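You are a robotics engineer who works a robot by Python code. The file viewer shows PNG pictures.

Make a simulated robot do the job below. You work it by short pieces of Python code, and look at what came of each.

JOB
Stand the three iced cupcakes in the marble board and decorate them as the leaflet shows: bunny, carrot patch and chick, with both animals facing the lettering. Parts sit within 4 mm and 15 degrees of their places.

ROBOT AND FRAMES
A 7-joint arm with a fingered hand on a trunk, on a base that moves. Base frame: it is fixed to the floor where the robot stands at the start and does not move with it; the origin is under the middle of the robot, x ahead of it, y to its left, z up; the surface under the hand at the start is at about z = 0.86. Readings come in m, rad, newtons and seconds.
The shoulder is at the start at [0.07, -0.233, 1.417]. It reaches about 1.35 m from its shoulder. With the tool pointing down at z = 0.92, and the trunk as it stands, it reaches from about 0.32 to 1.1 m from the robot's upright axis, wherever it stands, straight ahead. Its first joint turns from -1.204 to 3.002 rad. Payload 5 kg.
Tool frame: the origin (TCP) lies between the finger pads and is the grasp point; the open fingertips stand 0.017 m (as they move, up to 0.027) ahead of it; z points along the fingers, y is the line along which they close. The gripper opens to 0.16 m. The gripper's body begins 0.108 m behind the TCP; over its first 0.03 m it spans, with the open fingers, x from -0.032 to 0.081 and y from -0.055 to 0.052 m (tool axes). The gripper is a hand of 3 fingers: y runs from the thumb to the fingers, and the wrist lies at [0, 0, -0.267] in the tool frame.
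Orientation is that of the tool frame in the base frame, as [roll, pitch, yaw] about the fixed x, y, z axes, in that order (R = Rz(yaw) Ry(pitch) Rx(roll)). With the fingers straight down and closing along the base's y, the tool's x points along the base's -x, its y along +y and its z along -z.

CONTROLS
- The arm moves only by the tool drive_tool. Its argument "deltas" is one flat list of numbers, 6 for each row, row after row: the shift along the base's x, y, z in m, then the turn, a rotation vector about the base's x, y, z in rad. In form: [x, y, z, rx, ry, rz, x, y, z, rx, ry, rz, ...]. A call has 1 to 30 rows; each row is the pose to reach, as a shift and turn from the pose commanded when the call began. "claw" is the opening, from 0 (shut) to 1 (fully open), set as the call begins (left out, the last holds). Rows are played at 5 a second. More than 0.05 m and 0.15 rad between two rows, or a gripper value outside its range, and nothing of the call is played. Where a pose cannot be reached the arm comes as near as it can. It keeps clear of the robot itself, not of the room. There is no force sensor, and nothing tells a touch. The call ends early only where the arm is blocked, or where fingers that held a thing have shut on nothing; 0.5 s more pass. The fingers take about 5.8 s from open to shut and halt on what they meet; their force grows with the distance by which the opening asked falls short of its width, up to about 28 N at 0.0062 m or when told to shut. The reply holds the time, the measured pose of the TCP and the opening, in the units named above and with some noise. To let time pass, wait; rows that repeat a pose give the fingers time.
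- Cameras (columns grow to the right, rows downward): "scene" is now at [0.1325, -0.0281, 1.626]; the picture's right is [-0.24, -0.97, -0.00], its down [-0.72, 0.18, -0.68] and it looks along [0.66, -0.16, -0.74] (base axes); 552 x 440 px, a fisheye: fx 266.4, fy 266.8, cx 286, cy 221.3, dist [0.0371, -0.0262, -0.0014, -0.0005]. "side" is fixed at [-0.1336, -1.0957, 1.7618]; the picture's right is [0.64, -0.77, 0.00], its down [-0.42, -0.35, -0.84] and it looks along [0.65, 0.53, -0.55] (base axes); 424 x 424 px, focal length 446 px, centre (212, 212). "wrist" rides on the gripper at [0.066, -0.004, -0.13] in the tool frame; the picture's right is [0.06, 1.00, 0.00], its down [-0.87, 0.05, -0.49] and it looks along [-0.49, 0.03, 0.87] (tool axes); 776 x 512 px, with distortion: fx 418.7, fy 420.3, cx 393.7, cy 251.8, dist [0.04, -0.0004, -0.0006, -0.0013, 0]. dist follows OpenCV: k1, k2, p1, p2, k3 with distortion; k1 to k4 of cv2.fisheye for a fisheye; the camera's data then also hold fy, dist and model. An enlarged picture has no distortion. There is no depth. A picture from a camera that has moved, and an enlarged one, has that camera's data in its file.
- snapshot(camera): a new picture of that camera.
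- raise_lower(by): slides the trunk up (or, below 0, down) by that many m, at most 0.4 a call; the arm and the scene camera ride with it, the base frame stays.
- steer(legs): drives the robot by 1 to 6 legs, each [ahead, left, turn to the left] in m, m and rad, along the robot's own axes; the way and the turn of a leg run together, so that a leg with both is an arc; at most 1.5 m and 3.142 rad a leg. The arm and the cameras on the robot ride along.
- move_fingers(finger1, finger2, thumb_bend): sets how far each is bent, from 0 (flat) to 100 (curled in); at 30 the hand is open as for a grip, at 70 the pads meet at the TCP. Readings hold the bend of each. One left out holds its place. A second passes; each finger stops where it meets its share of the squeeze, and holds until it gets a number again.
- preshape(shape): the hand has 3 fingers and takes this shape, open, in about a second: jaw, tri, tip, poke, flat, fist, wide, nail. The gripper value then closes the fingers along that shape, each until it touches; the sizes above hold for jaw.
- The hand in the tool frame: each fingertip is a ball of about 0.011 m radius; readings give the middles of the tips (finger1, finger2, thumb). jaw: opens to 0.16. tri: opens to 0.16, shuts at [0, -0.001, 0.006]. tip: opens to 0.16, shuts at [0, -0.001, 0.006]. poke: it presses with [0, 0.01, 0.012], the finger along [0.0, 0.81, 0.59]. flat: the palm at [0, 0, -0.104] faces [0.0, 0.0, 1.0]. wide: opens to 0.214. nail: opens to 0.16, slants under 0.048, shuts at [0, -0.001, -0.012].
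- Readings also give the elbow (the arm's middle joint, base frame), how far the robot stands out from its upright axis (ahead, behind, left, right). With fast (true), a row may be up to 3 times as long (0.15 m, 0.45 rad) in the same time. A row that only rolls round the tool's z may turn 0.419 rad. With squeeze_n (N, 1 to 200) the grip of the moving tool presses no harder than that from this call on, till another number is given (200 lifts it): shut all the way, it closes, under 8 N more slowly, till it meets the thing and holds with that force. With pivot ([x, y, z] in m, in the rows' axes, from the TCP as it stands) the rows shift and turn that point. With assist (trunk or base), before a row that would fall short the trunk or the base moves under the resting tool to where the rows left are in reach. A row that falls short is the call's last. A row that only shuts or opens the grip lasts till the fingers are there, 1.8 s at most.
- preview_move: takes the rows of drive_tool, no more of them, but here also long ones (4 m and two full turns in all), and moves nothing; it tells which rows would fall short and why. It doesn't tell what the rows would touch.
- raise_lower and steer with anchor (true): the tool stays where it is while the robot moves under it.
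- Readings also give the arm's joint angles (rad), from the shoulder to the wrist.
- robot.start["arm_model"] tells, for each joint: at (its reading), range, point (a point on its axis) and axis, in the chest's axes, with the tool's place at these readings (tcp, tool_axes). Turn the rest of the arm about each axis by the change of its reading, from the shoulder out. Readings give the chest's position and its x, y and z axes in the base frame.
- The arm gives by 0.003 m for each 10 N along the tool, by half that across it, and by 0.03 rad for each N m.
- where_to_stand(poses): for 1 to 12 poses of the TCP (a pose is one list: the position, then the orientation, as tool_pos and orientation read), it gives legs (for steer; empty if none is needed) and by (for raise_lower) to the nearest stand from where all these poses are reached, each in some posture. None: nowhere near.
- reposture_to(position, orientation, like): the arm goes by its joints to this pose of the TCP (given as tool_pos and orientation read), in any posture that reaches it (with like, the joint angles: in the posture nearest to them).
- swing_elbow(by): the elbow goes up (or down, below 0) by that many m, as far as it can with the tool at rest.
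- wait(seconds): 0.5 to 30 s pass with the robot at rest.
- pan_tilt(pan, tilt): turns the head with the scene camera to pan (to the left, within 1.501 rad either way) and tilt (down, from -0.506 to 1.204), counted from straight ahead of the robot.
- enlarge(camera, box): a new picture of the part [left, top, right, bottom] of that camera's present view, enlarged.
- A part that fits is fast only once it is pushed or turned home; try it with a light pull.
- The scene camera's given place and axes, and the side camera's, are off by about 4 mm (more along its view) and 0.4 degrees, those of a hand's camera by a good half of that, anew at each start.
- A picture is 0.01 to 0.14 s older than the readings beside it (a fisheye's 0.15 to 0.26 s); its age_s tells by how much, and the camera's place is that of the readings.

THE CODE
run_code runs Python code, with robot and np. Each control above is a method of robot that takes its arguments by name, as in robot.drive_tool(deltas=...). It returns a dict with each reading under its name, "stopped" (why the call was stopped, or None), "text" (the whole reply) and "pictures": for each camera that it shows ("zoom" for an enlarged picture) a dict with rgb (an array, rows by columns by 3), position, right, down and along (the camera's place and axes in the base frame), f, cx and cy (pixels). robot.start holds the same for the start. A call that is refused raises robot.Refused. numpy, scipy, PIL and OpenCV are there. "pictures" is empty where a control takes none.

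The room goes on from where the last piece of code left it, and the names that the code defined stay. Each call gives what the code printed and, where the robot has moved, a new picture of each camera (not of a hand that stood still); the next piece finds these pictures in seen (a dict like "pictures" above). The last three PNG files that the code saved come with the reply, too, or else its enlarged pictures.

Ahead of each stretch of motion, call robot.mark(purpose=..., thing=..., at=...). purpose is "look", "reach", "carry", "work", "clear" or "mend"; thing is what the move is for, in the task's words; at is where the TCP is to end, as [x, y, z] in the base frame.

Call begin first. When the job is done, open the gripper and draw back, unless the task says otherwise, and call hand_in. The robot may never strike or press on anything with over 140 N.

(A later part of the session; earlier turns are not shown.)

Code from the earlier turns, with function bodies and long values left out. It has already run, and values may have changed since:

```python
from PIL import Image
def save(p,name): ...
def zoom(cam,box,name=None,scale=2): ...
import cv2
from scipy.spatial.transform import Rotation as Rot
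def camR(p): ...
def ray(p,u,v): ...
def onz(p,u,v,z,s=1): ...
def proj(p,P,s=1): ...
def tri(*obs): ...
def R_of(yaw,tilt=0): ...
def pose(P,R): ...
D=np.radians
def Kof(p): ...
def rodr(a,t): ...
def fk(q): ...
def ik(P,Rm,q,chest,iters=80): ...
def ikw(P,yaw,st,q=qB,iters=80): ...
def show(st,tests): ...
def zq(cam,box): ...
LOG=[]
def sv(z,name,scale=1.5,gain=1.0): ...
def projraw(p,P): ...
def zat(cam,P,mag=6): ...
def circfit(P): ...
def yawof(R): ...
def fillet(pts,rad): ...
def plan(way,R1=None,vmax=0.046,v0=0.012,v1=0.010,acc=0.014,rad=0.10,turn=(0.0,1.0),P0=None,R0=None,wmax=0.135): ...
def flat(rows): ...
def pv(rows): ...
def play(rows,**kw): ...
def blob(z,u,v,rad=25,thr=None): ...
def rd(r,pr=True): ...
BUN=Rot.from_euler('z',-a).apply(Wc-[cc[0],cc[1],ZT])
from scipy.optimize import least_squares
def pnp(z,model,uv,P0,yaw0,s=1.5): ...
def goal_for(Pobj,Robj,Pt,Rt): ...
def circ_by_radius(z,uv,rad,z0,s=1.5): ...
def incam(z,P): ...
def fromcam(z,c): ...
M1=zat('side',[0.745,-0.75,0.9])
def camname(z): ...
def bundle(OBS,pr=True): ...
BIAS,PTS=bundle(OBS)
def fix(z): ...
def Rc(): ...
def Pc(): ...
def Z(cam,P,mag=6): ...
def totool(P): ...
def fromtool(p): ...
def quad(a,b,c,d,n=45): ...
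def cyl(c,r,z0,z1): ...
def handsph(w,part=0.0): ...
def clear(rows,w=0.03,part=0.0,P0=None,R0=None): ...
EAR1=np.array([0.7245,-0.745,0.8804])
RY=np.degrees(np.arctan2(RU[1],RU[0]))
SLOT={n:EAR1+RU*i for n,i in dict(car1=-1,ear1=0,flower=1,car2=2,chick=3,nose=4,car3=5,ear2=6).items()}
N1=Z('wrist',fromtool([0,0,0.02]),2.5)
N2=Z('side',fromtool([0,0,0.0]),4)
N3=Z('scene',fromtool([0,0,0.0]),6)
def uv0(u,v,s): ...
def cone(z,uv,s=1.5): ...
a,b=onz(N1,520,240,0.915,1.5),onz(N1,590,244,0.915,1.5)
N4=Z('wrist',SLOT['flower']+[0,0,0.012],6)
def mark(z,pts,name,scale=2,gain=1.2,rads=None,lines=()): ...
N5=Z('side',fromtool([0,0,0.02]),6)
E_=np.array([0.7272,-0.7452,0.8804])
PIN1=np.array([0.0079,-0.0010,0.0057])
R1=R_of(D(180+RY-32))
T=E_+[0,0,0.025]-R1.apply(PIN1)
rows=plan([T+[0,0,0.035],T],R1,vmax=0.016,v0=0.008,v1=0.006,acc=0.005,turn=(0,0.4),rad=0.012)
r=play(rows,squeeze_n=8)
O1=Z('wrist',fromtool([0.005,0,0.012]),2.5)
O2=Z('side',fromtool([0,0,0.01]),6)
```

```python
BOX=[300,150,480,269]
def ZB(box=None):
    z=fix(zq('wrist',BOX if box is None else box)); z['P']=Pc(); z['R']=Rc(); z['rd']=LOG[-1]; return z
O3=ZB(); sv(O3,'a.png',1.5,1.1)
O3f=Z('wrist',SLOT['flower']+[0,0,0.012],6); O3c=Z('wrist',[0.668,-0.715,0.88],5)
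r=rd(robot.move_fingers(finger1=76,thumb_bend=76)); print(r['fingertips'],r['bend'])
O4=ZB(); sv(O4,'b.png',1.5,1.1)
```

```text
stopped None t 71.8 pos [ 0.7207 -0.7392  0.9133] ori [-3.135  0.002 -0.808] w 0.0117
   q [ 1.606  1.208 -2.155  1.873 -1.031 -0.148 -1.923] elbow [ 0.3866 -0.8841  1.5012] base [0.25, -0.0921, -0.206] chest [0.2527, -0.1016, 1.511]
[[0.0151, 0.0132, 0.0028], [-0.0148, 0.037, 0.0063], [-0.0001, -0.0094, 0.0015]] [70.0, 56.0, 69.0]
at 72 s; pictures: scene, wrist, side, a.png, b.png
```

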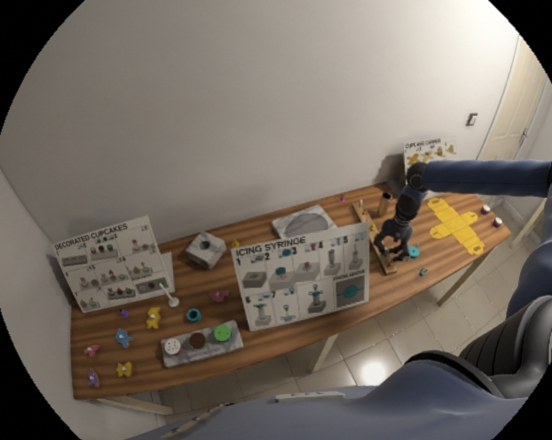

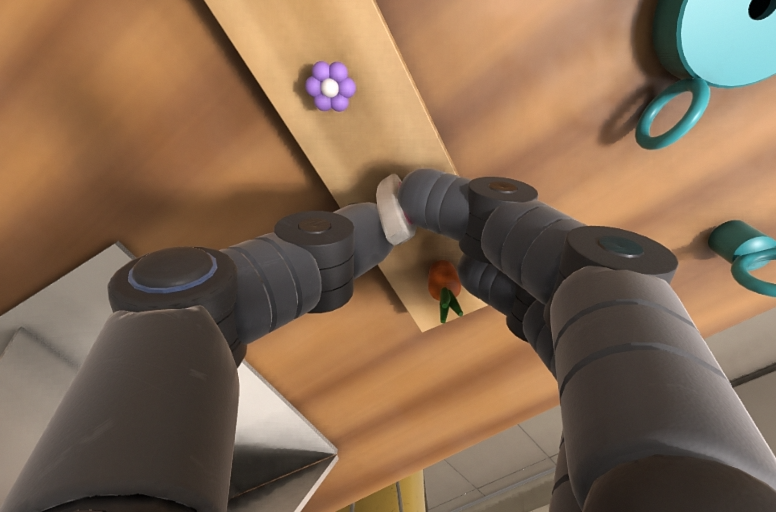

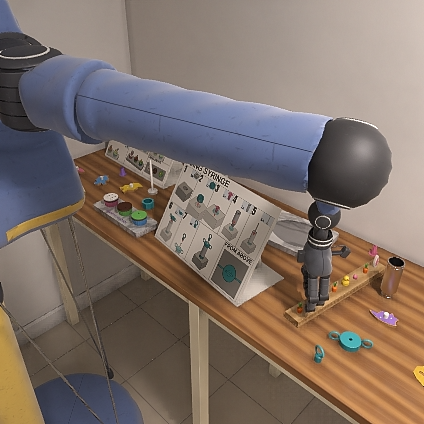

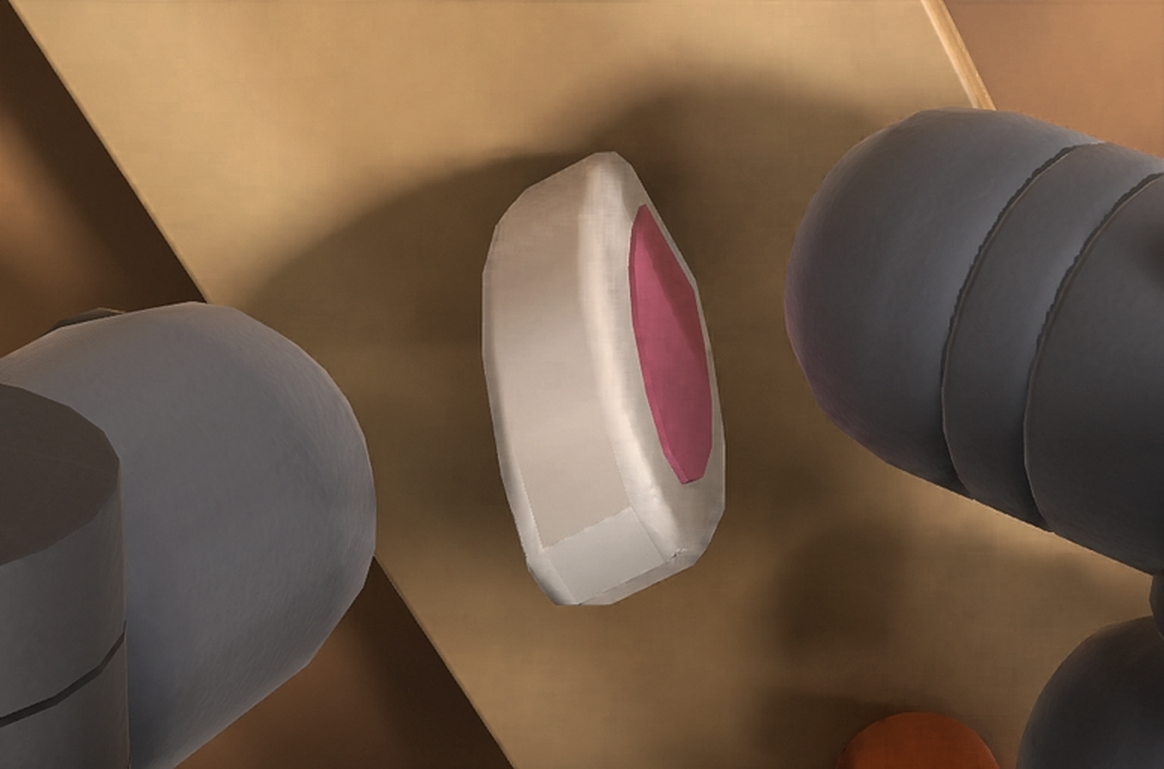

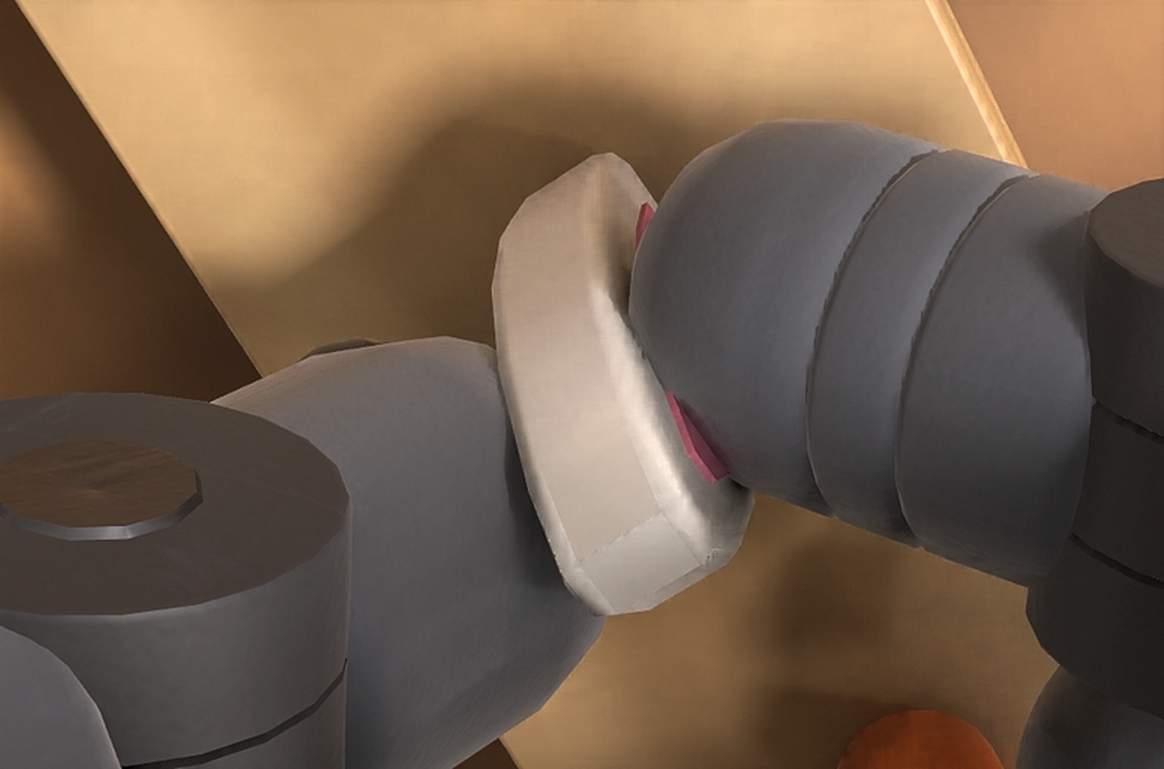

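```python
robot.mark(purpose='carry',thing='bunny ear',at=[0.728,0.078,0.94])
r=play(plan([Pc()+[0,0,0.045]],vmax=0.015,v0=0.004,v1=0.012,acc=0.003))
O5=ZB(); sv(O5,'a.png',1.5,1.1)
O6=Z('scene',fromtool([0.008,0,0.02]),8); sv(O6,'b.png',2,1.4)
O7=Z('side',fromtool([0.008,0,0.02]),8); sv(O7,'c.png',2,1.2)
```

```text
stopped None t 73.3 pos [ 0.7202 -0.7383  0.9599] ori [-3.135  0.002 -0.808] w 0.0117
   q [ 1.662  1.243 -2.119  1.92  -1.121 -0.129 -1.904] elbow [ 0.3666 -0.8916  1.5089] base [0.25, -0.0921, -0.206] chest [0.2523, -0.1016, 1.511]
   tips [[0.0151, 0.0132, 0.0028], [-0.0148, 0.037, 0.0063], [-0.0001, -0.0094, 0.0015]] bend [70.0, 56.0, 69.0]
at 73 s; pictures: scene, wrist, side, a.png, b.png, c.png
```

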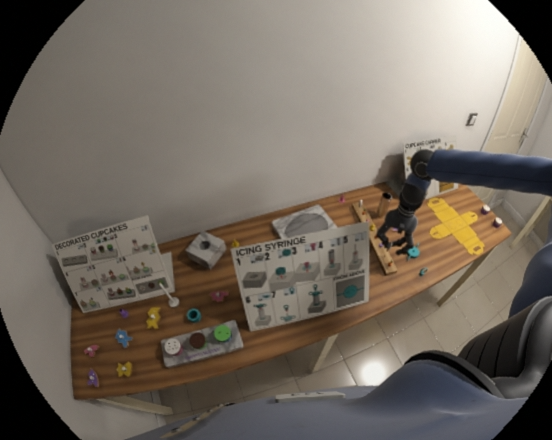

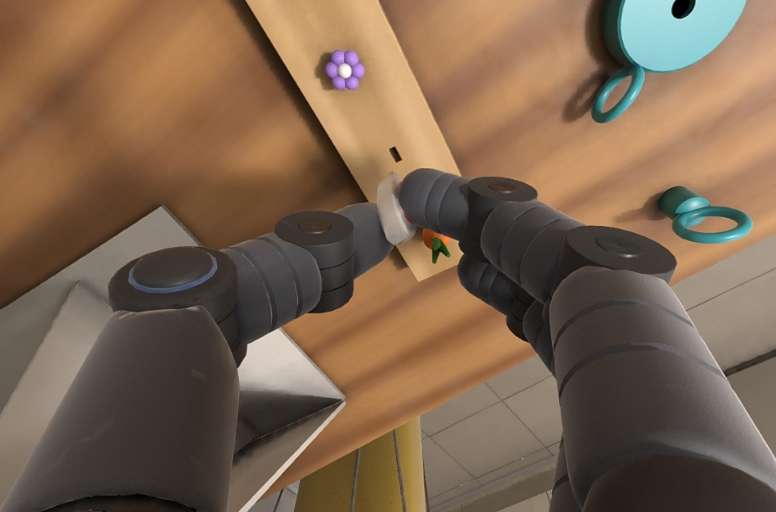

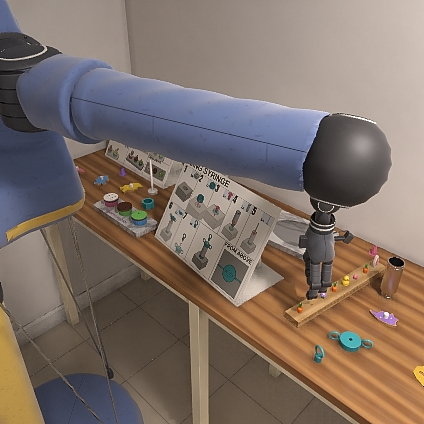

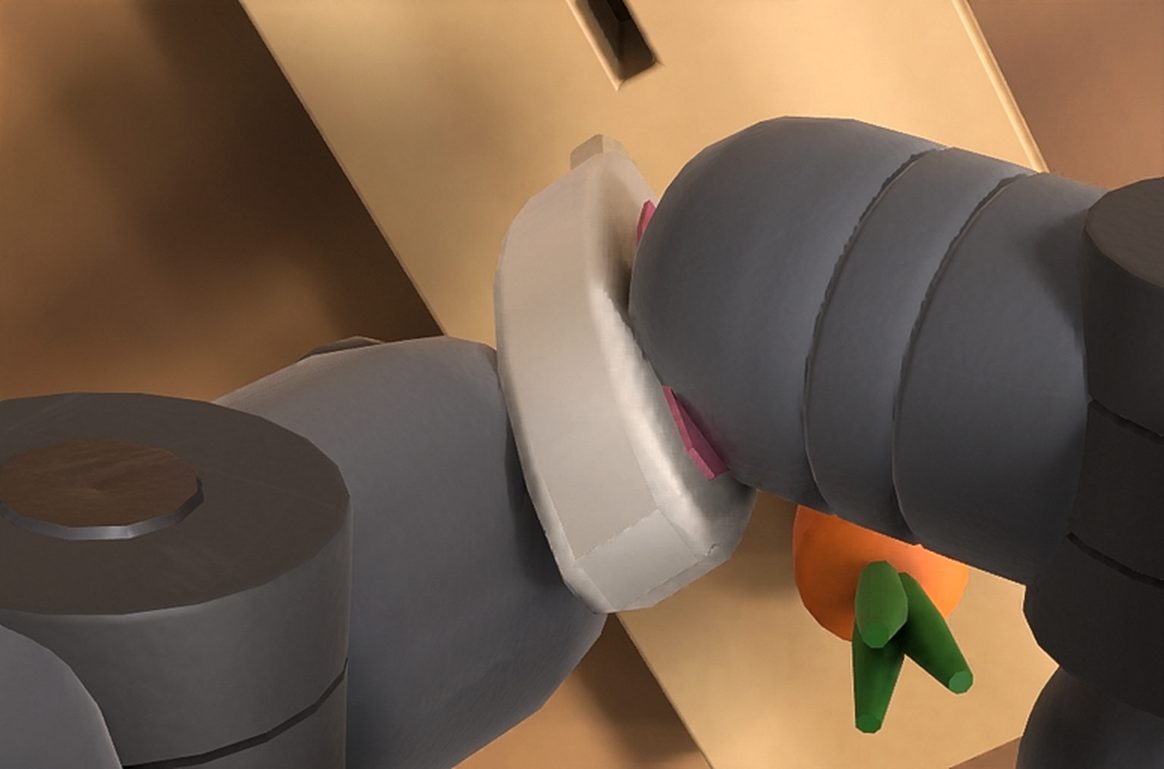

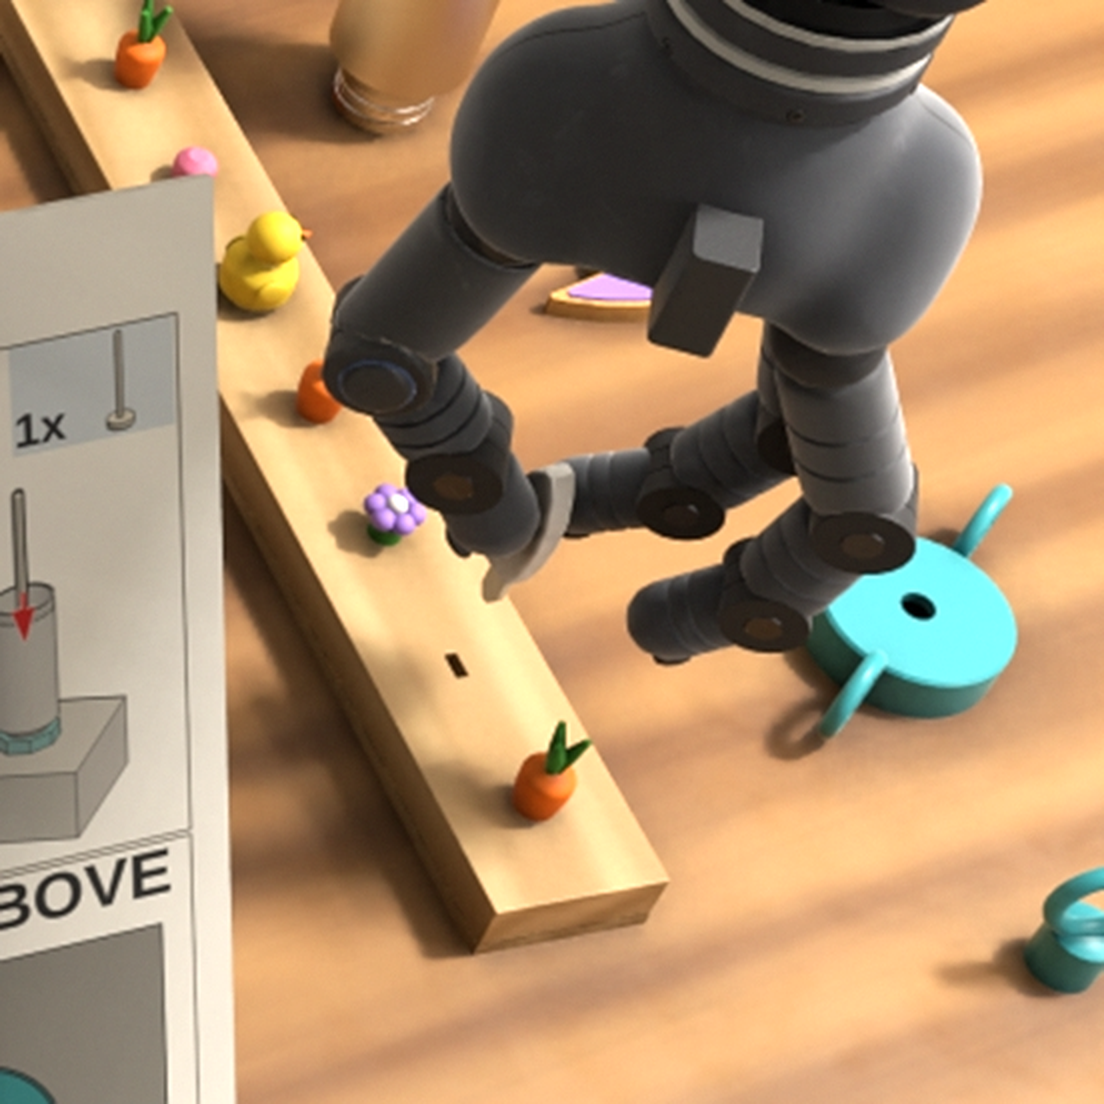

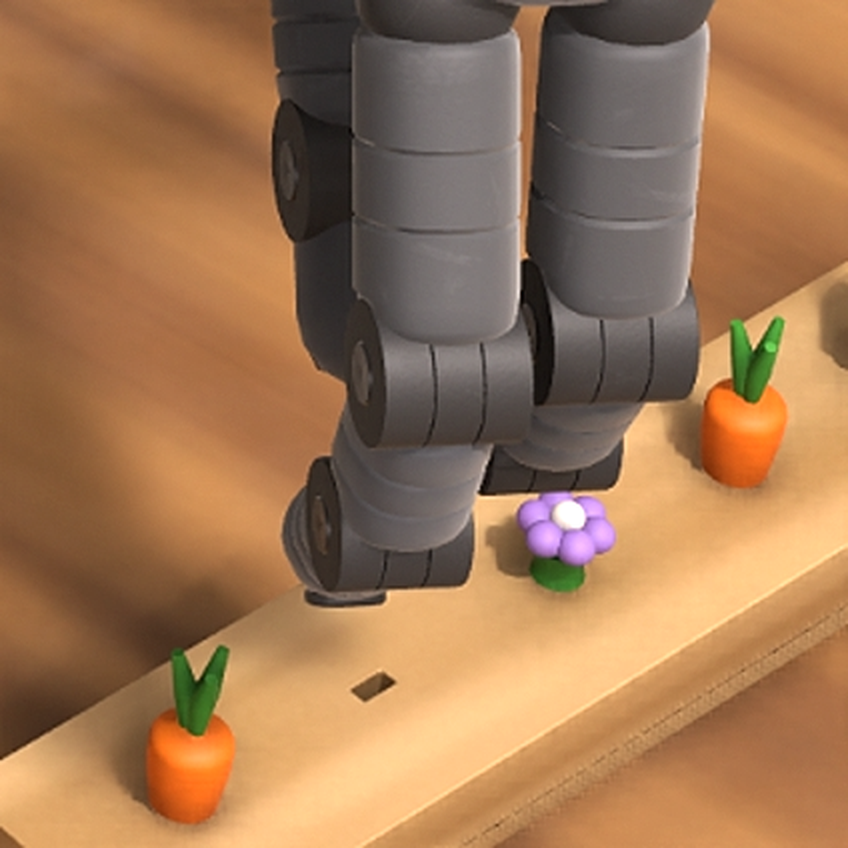

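```python
def onplane(z,u,v,P,n,s=1.5):
    o,d=ray(z,*uv0(u,v,s)); return o+d*np.dot(np.array(P)-o,n)/np.dot(d,n)
def oz(z,u,v,h,s=1.5): return onplane(z,u,v,[0,0,h],[0,0,1],s)
ZR=0.8804
a,b,c=oz(O3,10,0,ZR),oz(O3,512,769,ZR),oz(O3,965,54,ZR); u_=(a-b)/np.linalg.norm(a-b); print('rack dir',np.degrees(np.arctan2(u_[1],u_[0])),'width',np.cross(u_,c-b)[2])
top=np.array([oz(O3,u,v,ZR+0.0445) for u,v in [(541,547),(632,507),(667,562),(576,601)]]); print('top',top.mean(0),np.cross(u_,top.mean(0)-b)[2])
O8=Z('wrist',EAR1,6); sv(O8,'a.png')
# part frame: x = away from the face, y = left seen from the front, z up
def Rpart(yaw): return Rot.from_euler('z',D(yaw))
Re0=Rpart(RY+90); Pe0=top.mean(0)-[0,0,0.0445]; ex=Re0.apply([1,0,0])
W_=list(top)+[onplane(O3,686,483,Pe0-0.0046*ex,ex),onplane(O3,647,204,Pe0-0.0046*ex,ex),onplane(O3,518,194,Pe0+0.003*ex,ex),onplane(O3,497,225,Pe0+0.004*ex,ex),onplane(O3,598,153,Pe0-0.003*ex,ex),onplane(O3,614,152,Pe0-0.004*ex,ex)]
EARM=Re0.inv().apply(np.array(W_)-Pe0); print(EARM*1000)
M1f=fix(M1)
print('side',np.array([Re0.inv().apply(onplane(M1f,u,v,EAR1-0.0046*ex,ex,2.5)-EAR1) for u,v in [(433,661),(456,646),(469,526),(474,528)]])*1000)
```

```text
rack dir -14.43214595422647 width -0.04999670814430668
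top [ 0.726  -0.7459  0.9249] -0.02502990464879009
[[ 2.5409 -1.8418 44.5   ]
 [-2.4616 -1.6533 44.5   ]
 [-2.5552  1.853  44.5   ]
 [ 2.4759  1.6421 44.5   ]
 [-4.6     0.159  40.6222]
 [-4.6    -3.367   8.8218]
 [ 3.     -5.9886  3.5047]
 [ 4.     -6.4572  8.7362]
 [-3.     -6.6232  5.7082]
 [-4.     -6.4326  6.413 ]]
side [[-4.6     2.723   6.5312]
 [-4.6    -3.2249  6.8533]
 [-4.6    -0.798  37.923 ]
 [-4.6    -2.3446 36.5722]]
at 73 s; pictures: a.png
```

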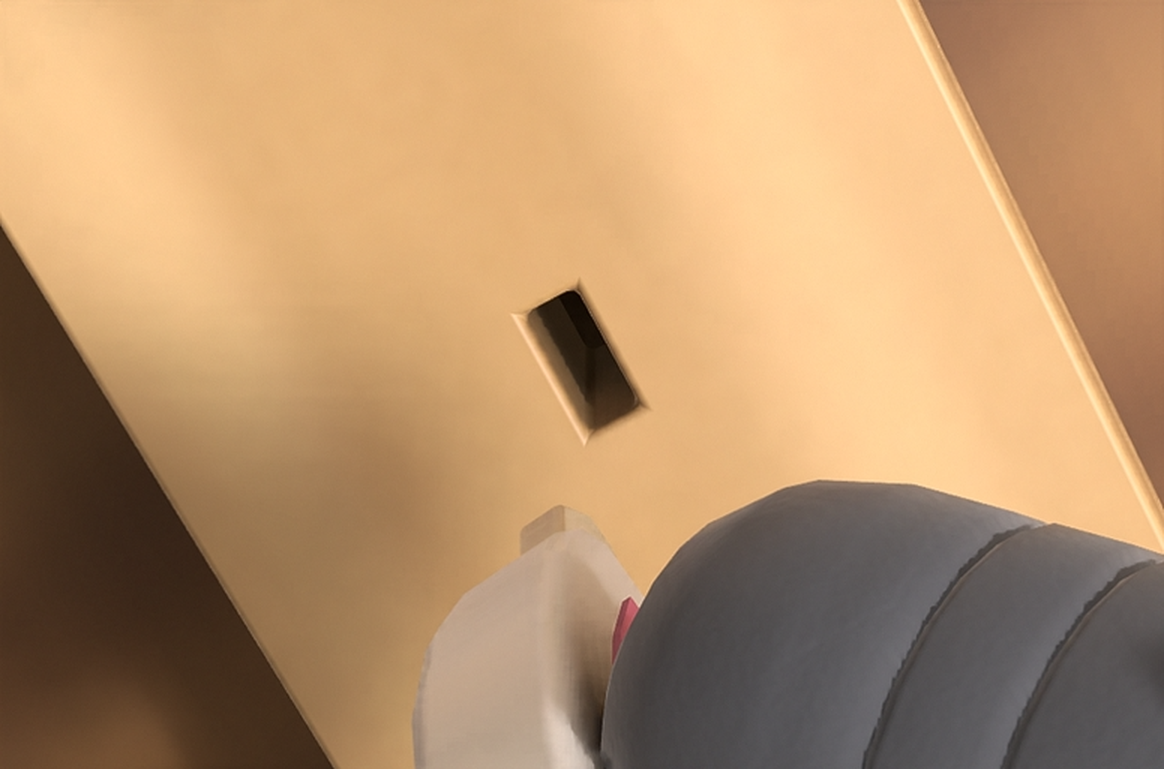

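```python
def ztool(z,P): return z['R'].inv().apply(np.array(P)-z['P'])
def zworld(z,p): return z['P']+z['R'].apply(p)
def projs(z,P): 
    q=np.linalg.solve(camR(z),(np.atleast_2d(P)-z['position']).T).T; return q[:,:2]/q[:,2:]*z['f']+[z['cx'],z['cy']]
def fitpose(z,model,uv,p0,R0,s=1.5,sp=0.002,sr=0.15,piv=(0,0,0)):
    uv=(np.array(uv,float)+.5)/s-.5
    def f(x):
        R=Rot.from_rotvec(x[3:])*R0
        return np.r_[np.ravel(projs(z,zworld(z,R.apply(model)+p0+x[:3]))-uv),x[:3]/sp,x[3:]/sr]
    o=least_squares(f,np.zeros(6)); return p0+o.x[:3],Rot.from_rotvec(o.x[3:])*R0,np.sqrt(np.mean(o.fun[:-6]**2))
p0=ztool(O3,Pe0); R0=O3['R'].inv()*Re0
pe,Re,e=fitpose(O5,EARM,[(576,559),(660,509),(700,565),(614,611),(711,479),(649,200),(529,196),(506,229),(598,153),(614,152)],p0,R0,sp=0.0004)
print(p0,pe,(R0.inv()*Re).as_euler('xyz',degrees=True),e)
Pw=zworld(O5,pe);Rw=O5['R']*Re; ey=Rw.apply([0,1,0])
for w in (0.0025,0.003,0.0035): print(w,[Rw.inv().apply(onplane(O5,u,v,Pw-w*ey,ey)-Pw)*1000 for u,v in [(571,153),(599,134)]])
sl=np.array([oz(O8,u,v,ZR) for u,v in [(511,314),(581,277),(650,408),(584,444)]]); print('rack slot',sl.mean(0),np.linalg.norm(sl[0]-sl[1]),np.linalg.norm(sl[1]-sl[2]),Pe0)
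sh=oz(O6,457,665,ZR,2)-sl.mean(0); print(sh)
O6c=dict(O6); O6c['rgb']=O6['rgb'][200:360,180:340]; O6c['cx']-=180;O6c['cy']-=200
box=lambda hx,hy,z0,z1:[[ (sx*hx,sy*hy,z) for sx,sy in ((1,1),(1,-1),(-1,-1),(-1,1),(1,1))] for z in (z0,z1)]
mark(O6c,[Pw+sh+Rw.apply([0,0,z]) for z in (0.0445,0,-0.01,-0.014,-0.018)],'a.png',6,1.2,lines=[Pw+sh+Rw.apply(L) for L in box(0.001,0.003,-0.01,0.0445)])
```

```text
[0.008  0.0006 0.0325] [0.0082 0.0011 0.0329] [-1.5563 -0.6538  4.8451] 1.5471610993329368
0.0025 [array([  1.6201,  -2.5   , -10.46  ]), array([ -0.6291,  -2.5   , -10.6836])]
0.003 [array([ 1.3071, -3.    , -8.8436]), array([-0.9211, -3.    , -9.0652])]
0.0035 [array([ 0.9942, -3.5   , -7.2273]), array([-1.2132, -3.5   , -7.4468])]
rack slot [ 0.7255 -0.7459  0.8804] 0.004463232062736859 0.008475093046422648 [ 0.726  -0.7459  0.8804]
[-0.0002 -0.0001  0.    ]
at 73 s; pictures: a.png
```

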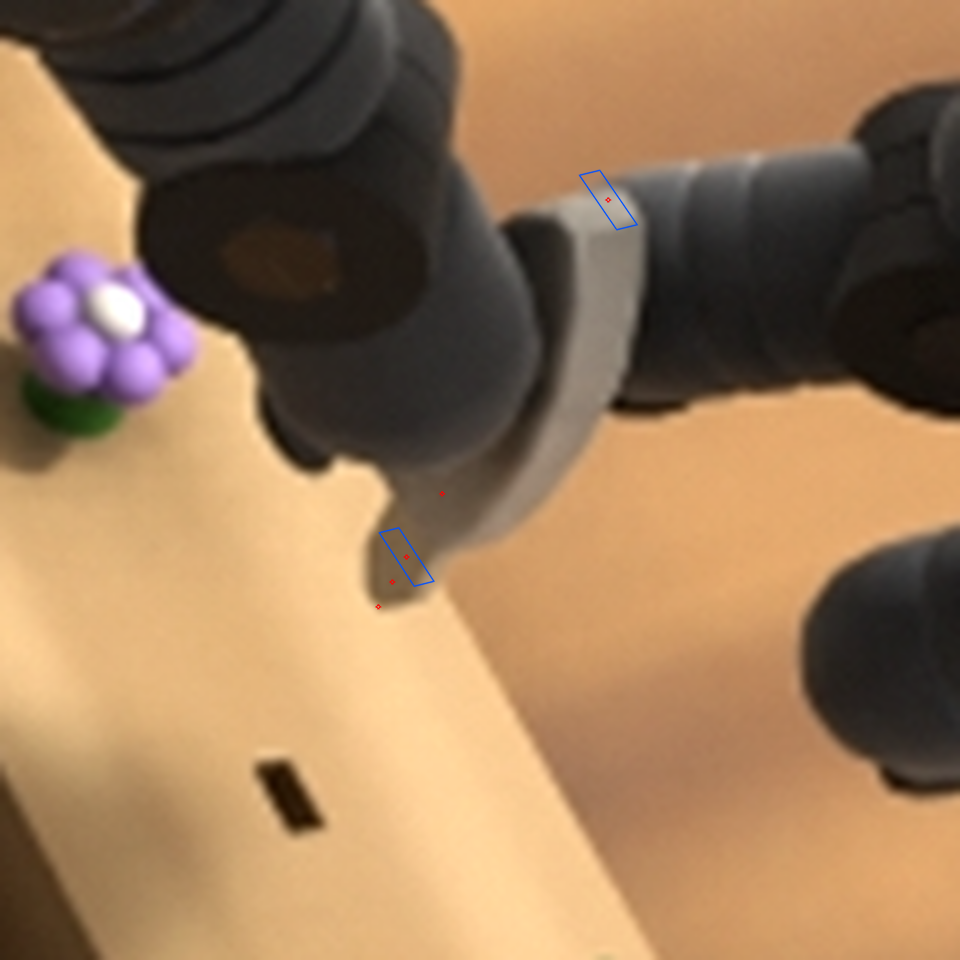

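```python
ZC=0.9087
BC=np.array([0.7136,0.0838,ZC]); BYAW=-5.0
def hand_for(Pt,Rt,pp,Rp):
    R=Rt*Rp.inv(); return np.array(Pt)-R.apply(pp),R
slotR=BC+Rpart(BYAW).apply([0.0118,-0.0105,0])
T,R1=hand_for(slotR+[0,0,0.028],Rpart(BYAW),pe,Re); print(T,yawof(R1))
def to_board(T,R1,zo=1.205):
    P=Pc(); return plan([[P[0],P[1],max(P[2]+0.05,1.05)],[max(0.77,P[0]-0.04),P[1]+0.01,zo-0.005],[0.80,-0.42,zo],[0.77,max(-0.08,T[1]-0.06),zo],T+[0,0,0.10],T],R1,rad=0.08,turn=(0.12,0.88),v1=0.007)
rows=to_board(T,R1)
t=pv(rows); c=clear(rows,0.05,0.048)
if 'fall short: row' not in t and c>0.015:
    robot.mark(purpose='carry',thing='bunny ear',at=list(map(float,T-[0,0,0.028])))
    r=play(rows)
    Q1=ZB(); sv(Q1,'a.png',1.5,1.1)
    Q2=ZB([280,90,520,248]); sv(Q2,'b.png',1.5,1.1)
    Q3=Z('side',slotR+[0,0,0.015],9); sv(Q3,'c.png',2,1.4)
```

```text
[0.7309 0.0767 0.9697] 48.10685415812251
29 rows: every row is in reach
clearance {'syr': 0.028, 'cupl': 0.187, 'plunger': 0.1, 'barrel': 0.17}
stopped None t 80.1 pos [0.7301 0.0781 0.9691] ori [ 3.117  0.02  -2.3  ] w 0.0116
   q [ 1.576 -0.197 -1.984  1.892 -1.145 -0.129  1.007] elbow [ 0.8304 -0.3074  1.5023] base [0.25, -0.0921, -0.206] chest [0.2558, -0.0941, 1.5114]
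   tips [[0.0151, 0.0132, 0.0028], [-0.0138, 0.0392, 0.0062], [-0.0001, -0.0094, 0.0015]] bend [70.0, 56.0, 69.0]
at 80 s; pictures: scene, wrist, side, a.png, b.png, c.png
```

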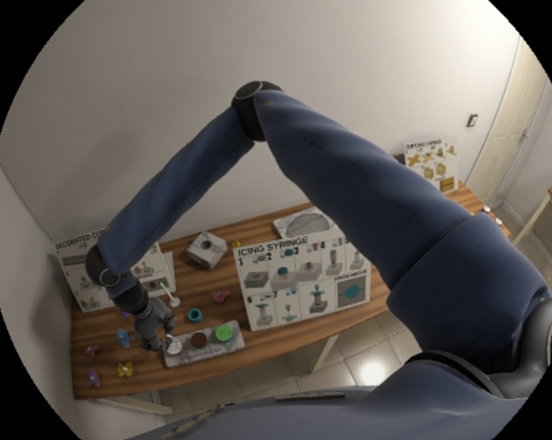

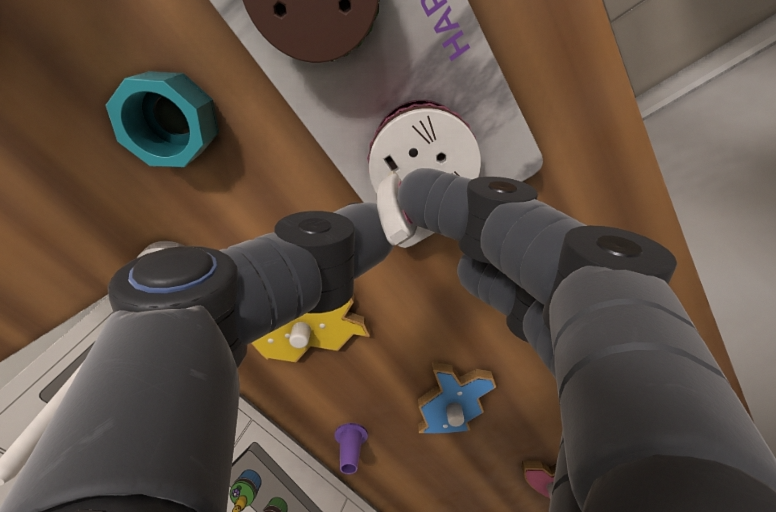

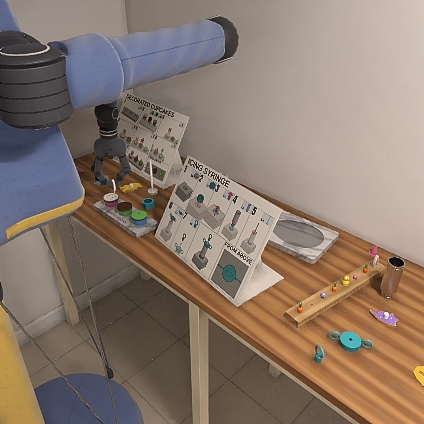

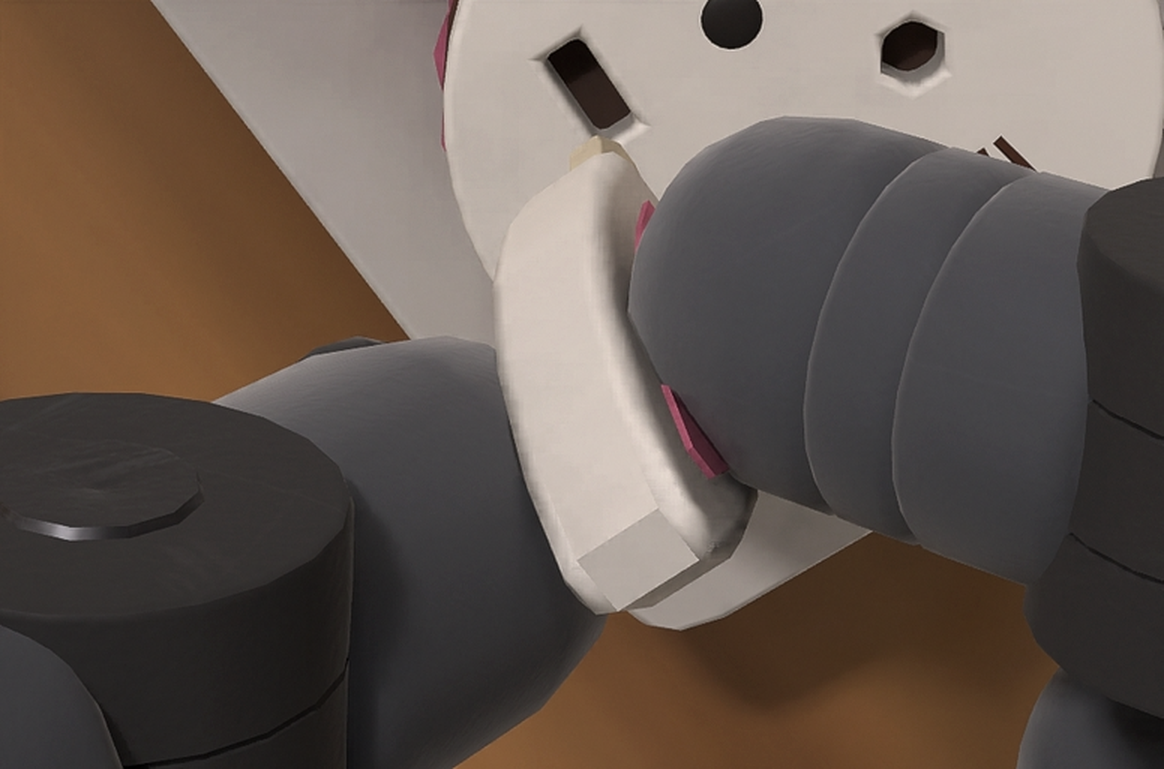

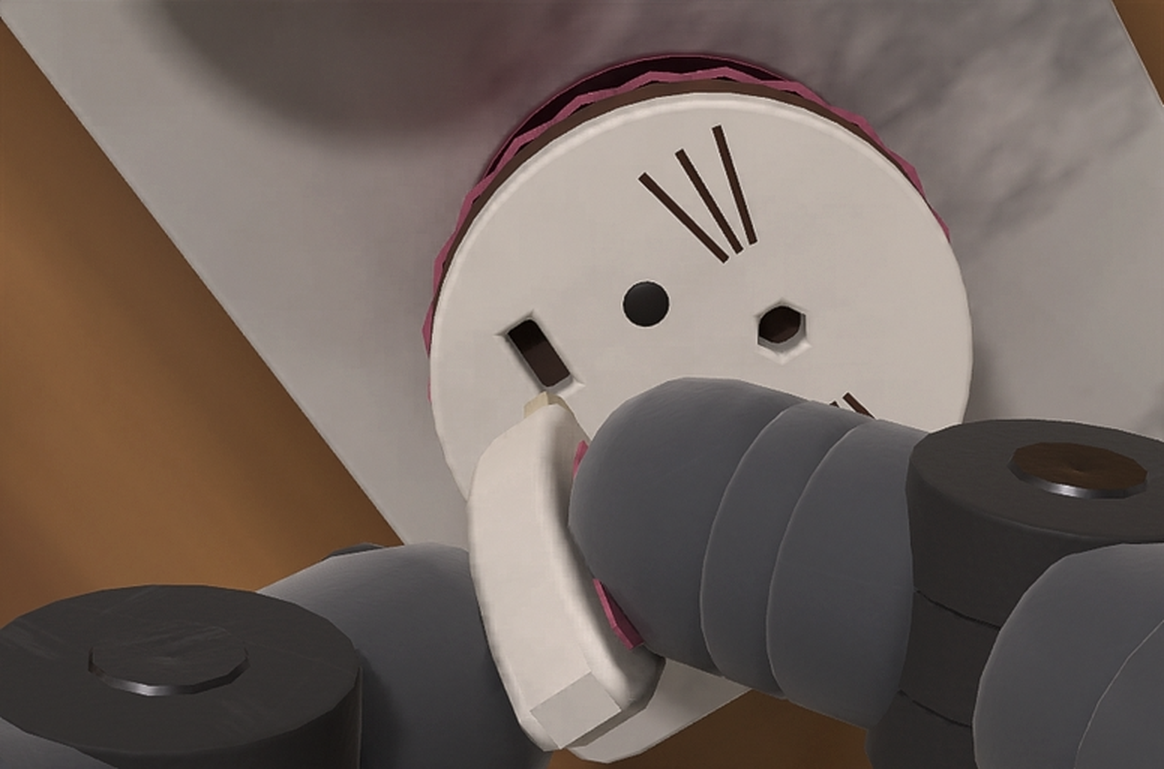

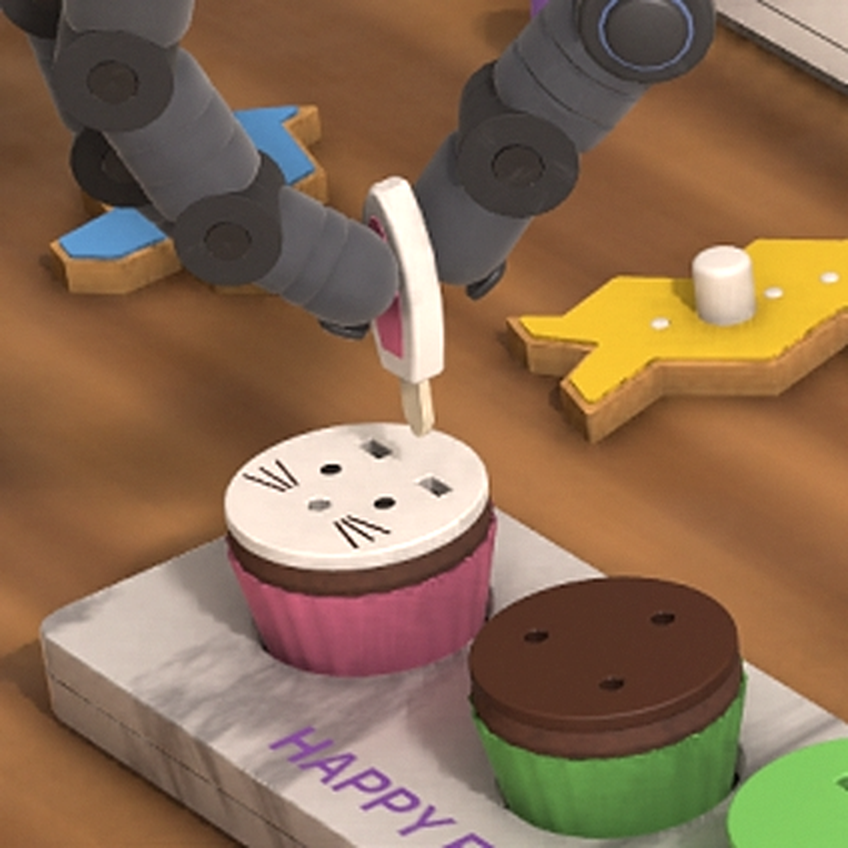

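```python
def fit4(z,model,uv,P0,yaw0,rim=(),s=1.5,rad=0.02648):
    uv=(np.array(uv,float).reshape(-1,2)+.5)/s-.5; model=np.array(model).reshape(-1,3)
    def f(x):
        e=np.ravel(projs(z,Rpart(x[3]).apply(model)+x[:3])-uv) if len(uv) else []
        e2=[(np.linalg.norm(oz(z,u,v,x[2]-0.001,s)[:2]-x[:2])-rad)/1e-4 for u,v in rim]
        return np.r_[e,e2,(x[2]-P0[2])/0.003,(x[3]-yaw0)/5]
    o=least_squares(f,np.r_[P0,yaw0],x_scale=[1e-3]*3+[1]); print('fit',o.x,'rms',round(float(np.sqrt(np.mean(o.fun**2))),2)); return o.x[:3],o.x[3]
idx=[1,2,3,4,8,9,10,14,15,17]
bc,by=fit4(Q2,BUN[idx]+np.array([[0,0,0.0003]]+[[0,0,0]]*9),[(646,303.5),(717,126),(680,151),(642,175),(753,243),(739,252),(725,261),(531,311),(583,385),(496,333)],BC,BYAW,rim=[(431,380),(972,360),(445,455),(965,418),(958,272)])
SR=BUN[14:18].mean(0);SL=BUN[18:22].mean(0); print(SR,SL)
slot=bc+Rpart(by).apply(SR)
def report(slot,yaw,pp,Rp,L=0.015):
    Rw=Rc()*Rp; tip=fromtool(pp)+Rw.apply([0,0,-L])
    print('tip-slot (board frame, mm)',Rpart(yaw).inv().apply(tip-slot)*1000,'angles',(Rpart(yaw).inv()*Rw).as_euler('xyz',degrees=True)); return tip
tip=report(slot,by,pe,Re)
def crop(z,P,h=70):
    u,v=np.round(proj(z,P)).astype(int); u0,v0=max(0,u-h),max(0,v-h); c=dict(z); c['rgb']=z['rgb'][v0:v+h,u0:u+h]; c['cx']=z['cx']-u0;c['cy']=z['cy']-v0; return c
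sh=oz(Q3,384.5,502.5,bc[2],2)-(bc+Rpart(by).apply(BUN[1])); print(sh)
Rw=Rc()*Re;Pw=fromtool(pe)
mark(crop(Q3,Pw+[0,0,0.006],95),[Pw+sh+Rw.apply([0,0,z]) for z in (0.0445,0,-0.015)]+[slot+sh],'a.png',5,1.2,lines=[[slot+sh,slot+sh+[0,0,0.08]]])
```

```text
fit [ 0.7128  0.0829  0.91   -5.0888] rms 1.19
[ 0.0118 -0.0104  0.    ] [0.0117 0.0105 0.    ]
tip-slot (board frame, mm) [-1.0152  0.2878 11.9928] angles [0.0798 0.1488 0.2024]
[ 0.0006 -0.      0.    ]
at 80 s; pictures: a.png
```

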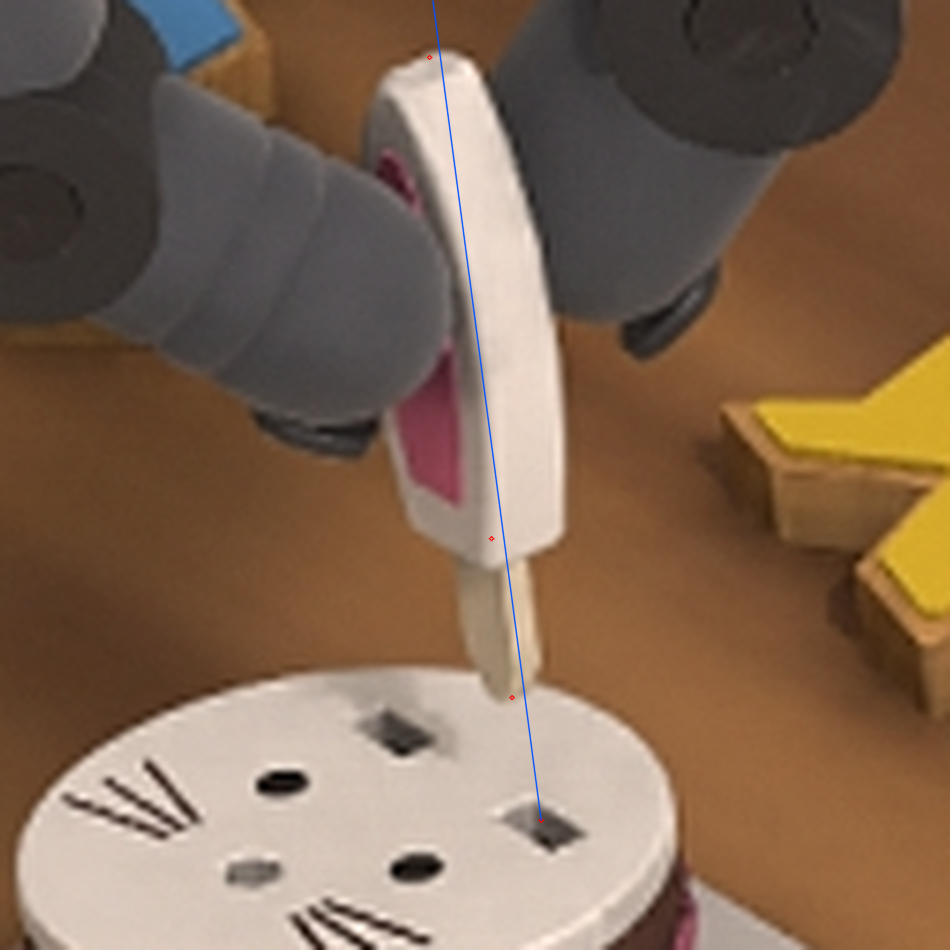

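```python
def ortho(z,C,yaw=0,half=0.034,res=0.0001):
    n=int(2*half/res); g=(np.arange(n)-(n-1)/2)*res
    X,Y=np.meshgrid(-g,-g,indexing='ij')   # up = +x, left = +y
    P=Rpart(yaw).apply(np.c_[X.ravel(),Y.ravel(),np.zeros(n*n)])+C
    uv=projs(z,P).astype(np.float32).reshape(n,n,2)
    return cv2.remap(np.asarray(z['rgb']).astype(np.uint8),uv[...,0],uv[...,1],cv2.INTER_CUBIC)
def track(zr,zn,P,hp=0.007,hs=0.005):
    a=ortho(zr,P,0,hp).astype(np.float32).mean(2); b=ortho(zn,P,0,hp+hs).astype(np.float32).mean(2)
    hp_=lambda x:np.log(cv2.GaussianBlur(x,(0,0),1)+5)-np.log(cv2.GaussianBlur(x,(0,0),12)+5)
    m=cv2.matchTemplate(hp_(b),hp_(a),cv2.TM_CCOEFF_NORMED); i,j=np.unravel_index(m.argmax(),m.shape); c=(m.shape[0]-1)/2
    return np.array([-(i-c),-(j-c),0])*1e-4,round(float(m.max()),2)
def down(d,n=None,first=0.5,**kw):
    d=np.array(d,float); n=n or max(2,int(np.ceil(abs(d[2])/0.004)))
    rows=[np.r_[d[:2]*min(1,(i+1)/n/first),d[2]*(i+1)/n,0,0,0] for i in range(n)]
    return play(rows,**kw)
r=down(slot+[0,0,0.001]-tip)
Q4=ZB([280,90,520,248])
dd,sc=track(Q2,Q4,bc+Rpart(by).apply([-0.005,-0.014,0])); print(dd,sc)
slot2=slot+dd; tip=report(slot2,by,pe,Re)
mark(Q4,[slot2,tip],'a.png',1.5,1.1)
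Q5=Z('side',slotR+[0,0,0.015],9); sv(crop(Q5,slot+[0,0,0.02],110),'c.png',4,1.3)
```

```text
stopped None t 81.2 pos [0.732  0.0772 0.957 ] ori [ 3.117  0.02  -2.299] w 0.0116
   q [ 1.56  -0.199 -2.     1.878 -1.138 -0.141  0.993] elbow [ 0.8307 -0.3084  1.4907] base [0.25, -0.0921, -0.206] chest [0.2557, -0.0939, 1.5114]
   tips [[0.0151, 0.0132, 0.0028], [-0.0138, 0.0392, 0.0062], [-0.0001, -0.0094, 0.0015]] bend [70.0, 56.0, 69.0]
[0.0008 0.001  0.    ] 0.98
tip-slot (board frame, mm) [ 0.2338  0.07   -0.6895] angles [0.1174 0.1848 0.2866]
at 81 s; pictures: scene, wrist, side, a.png, c.png
```

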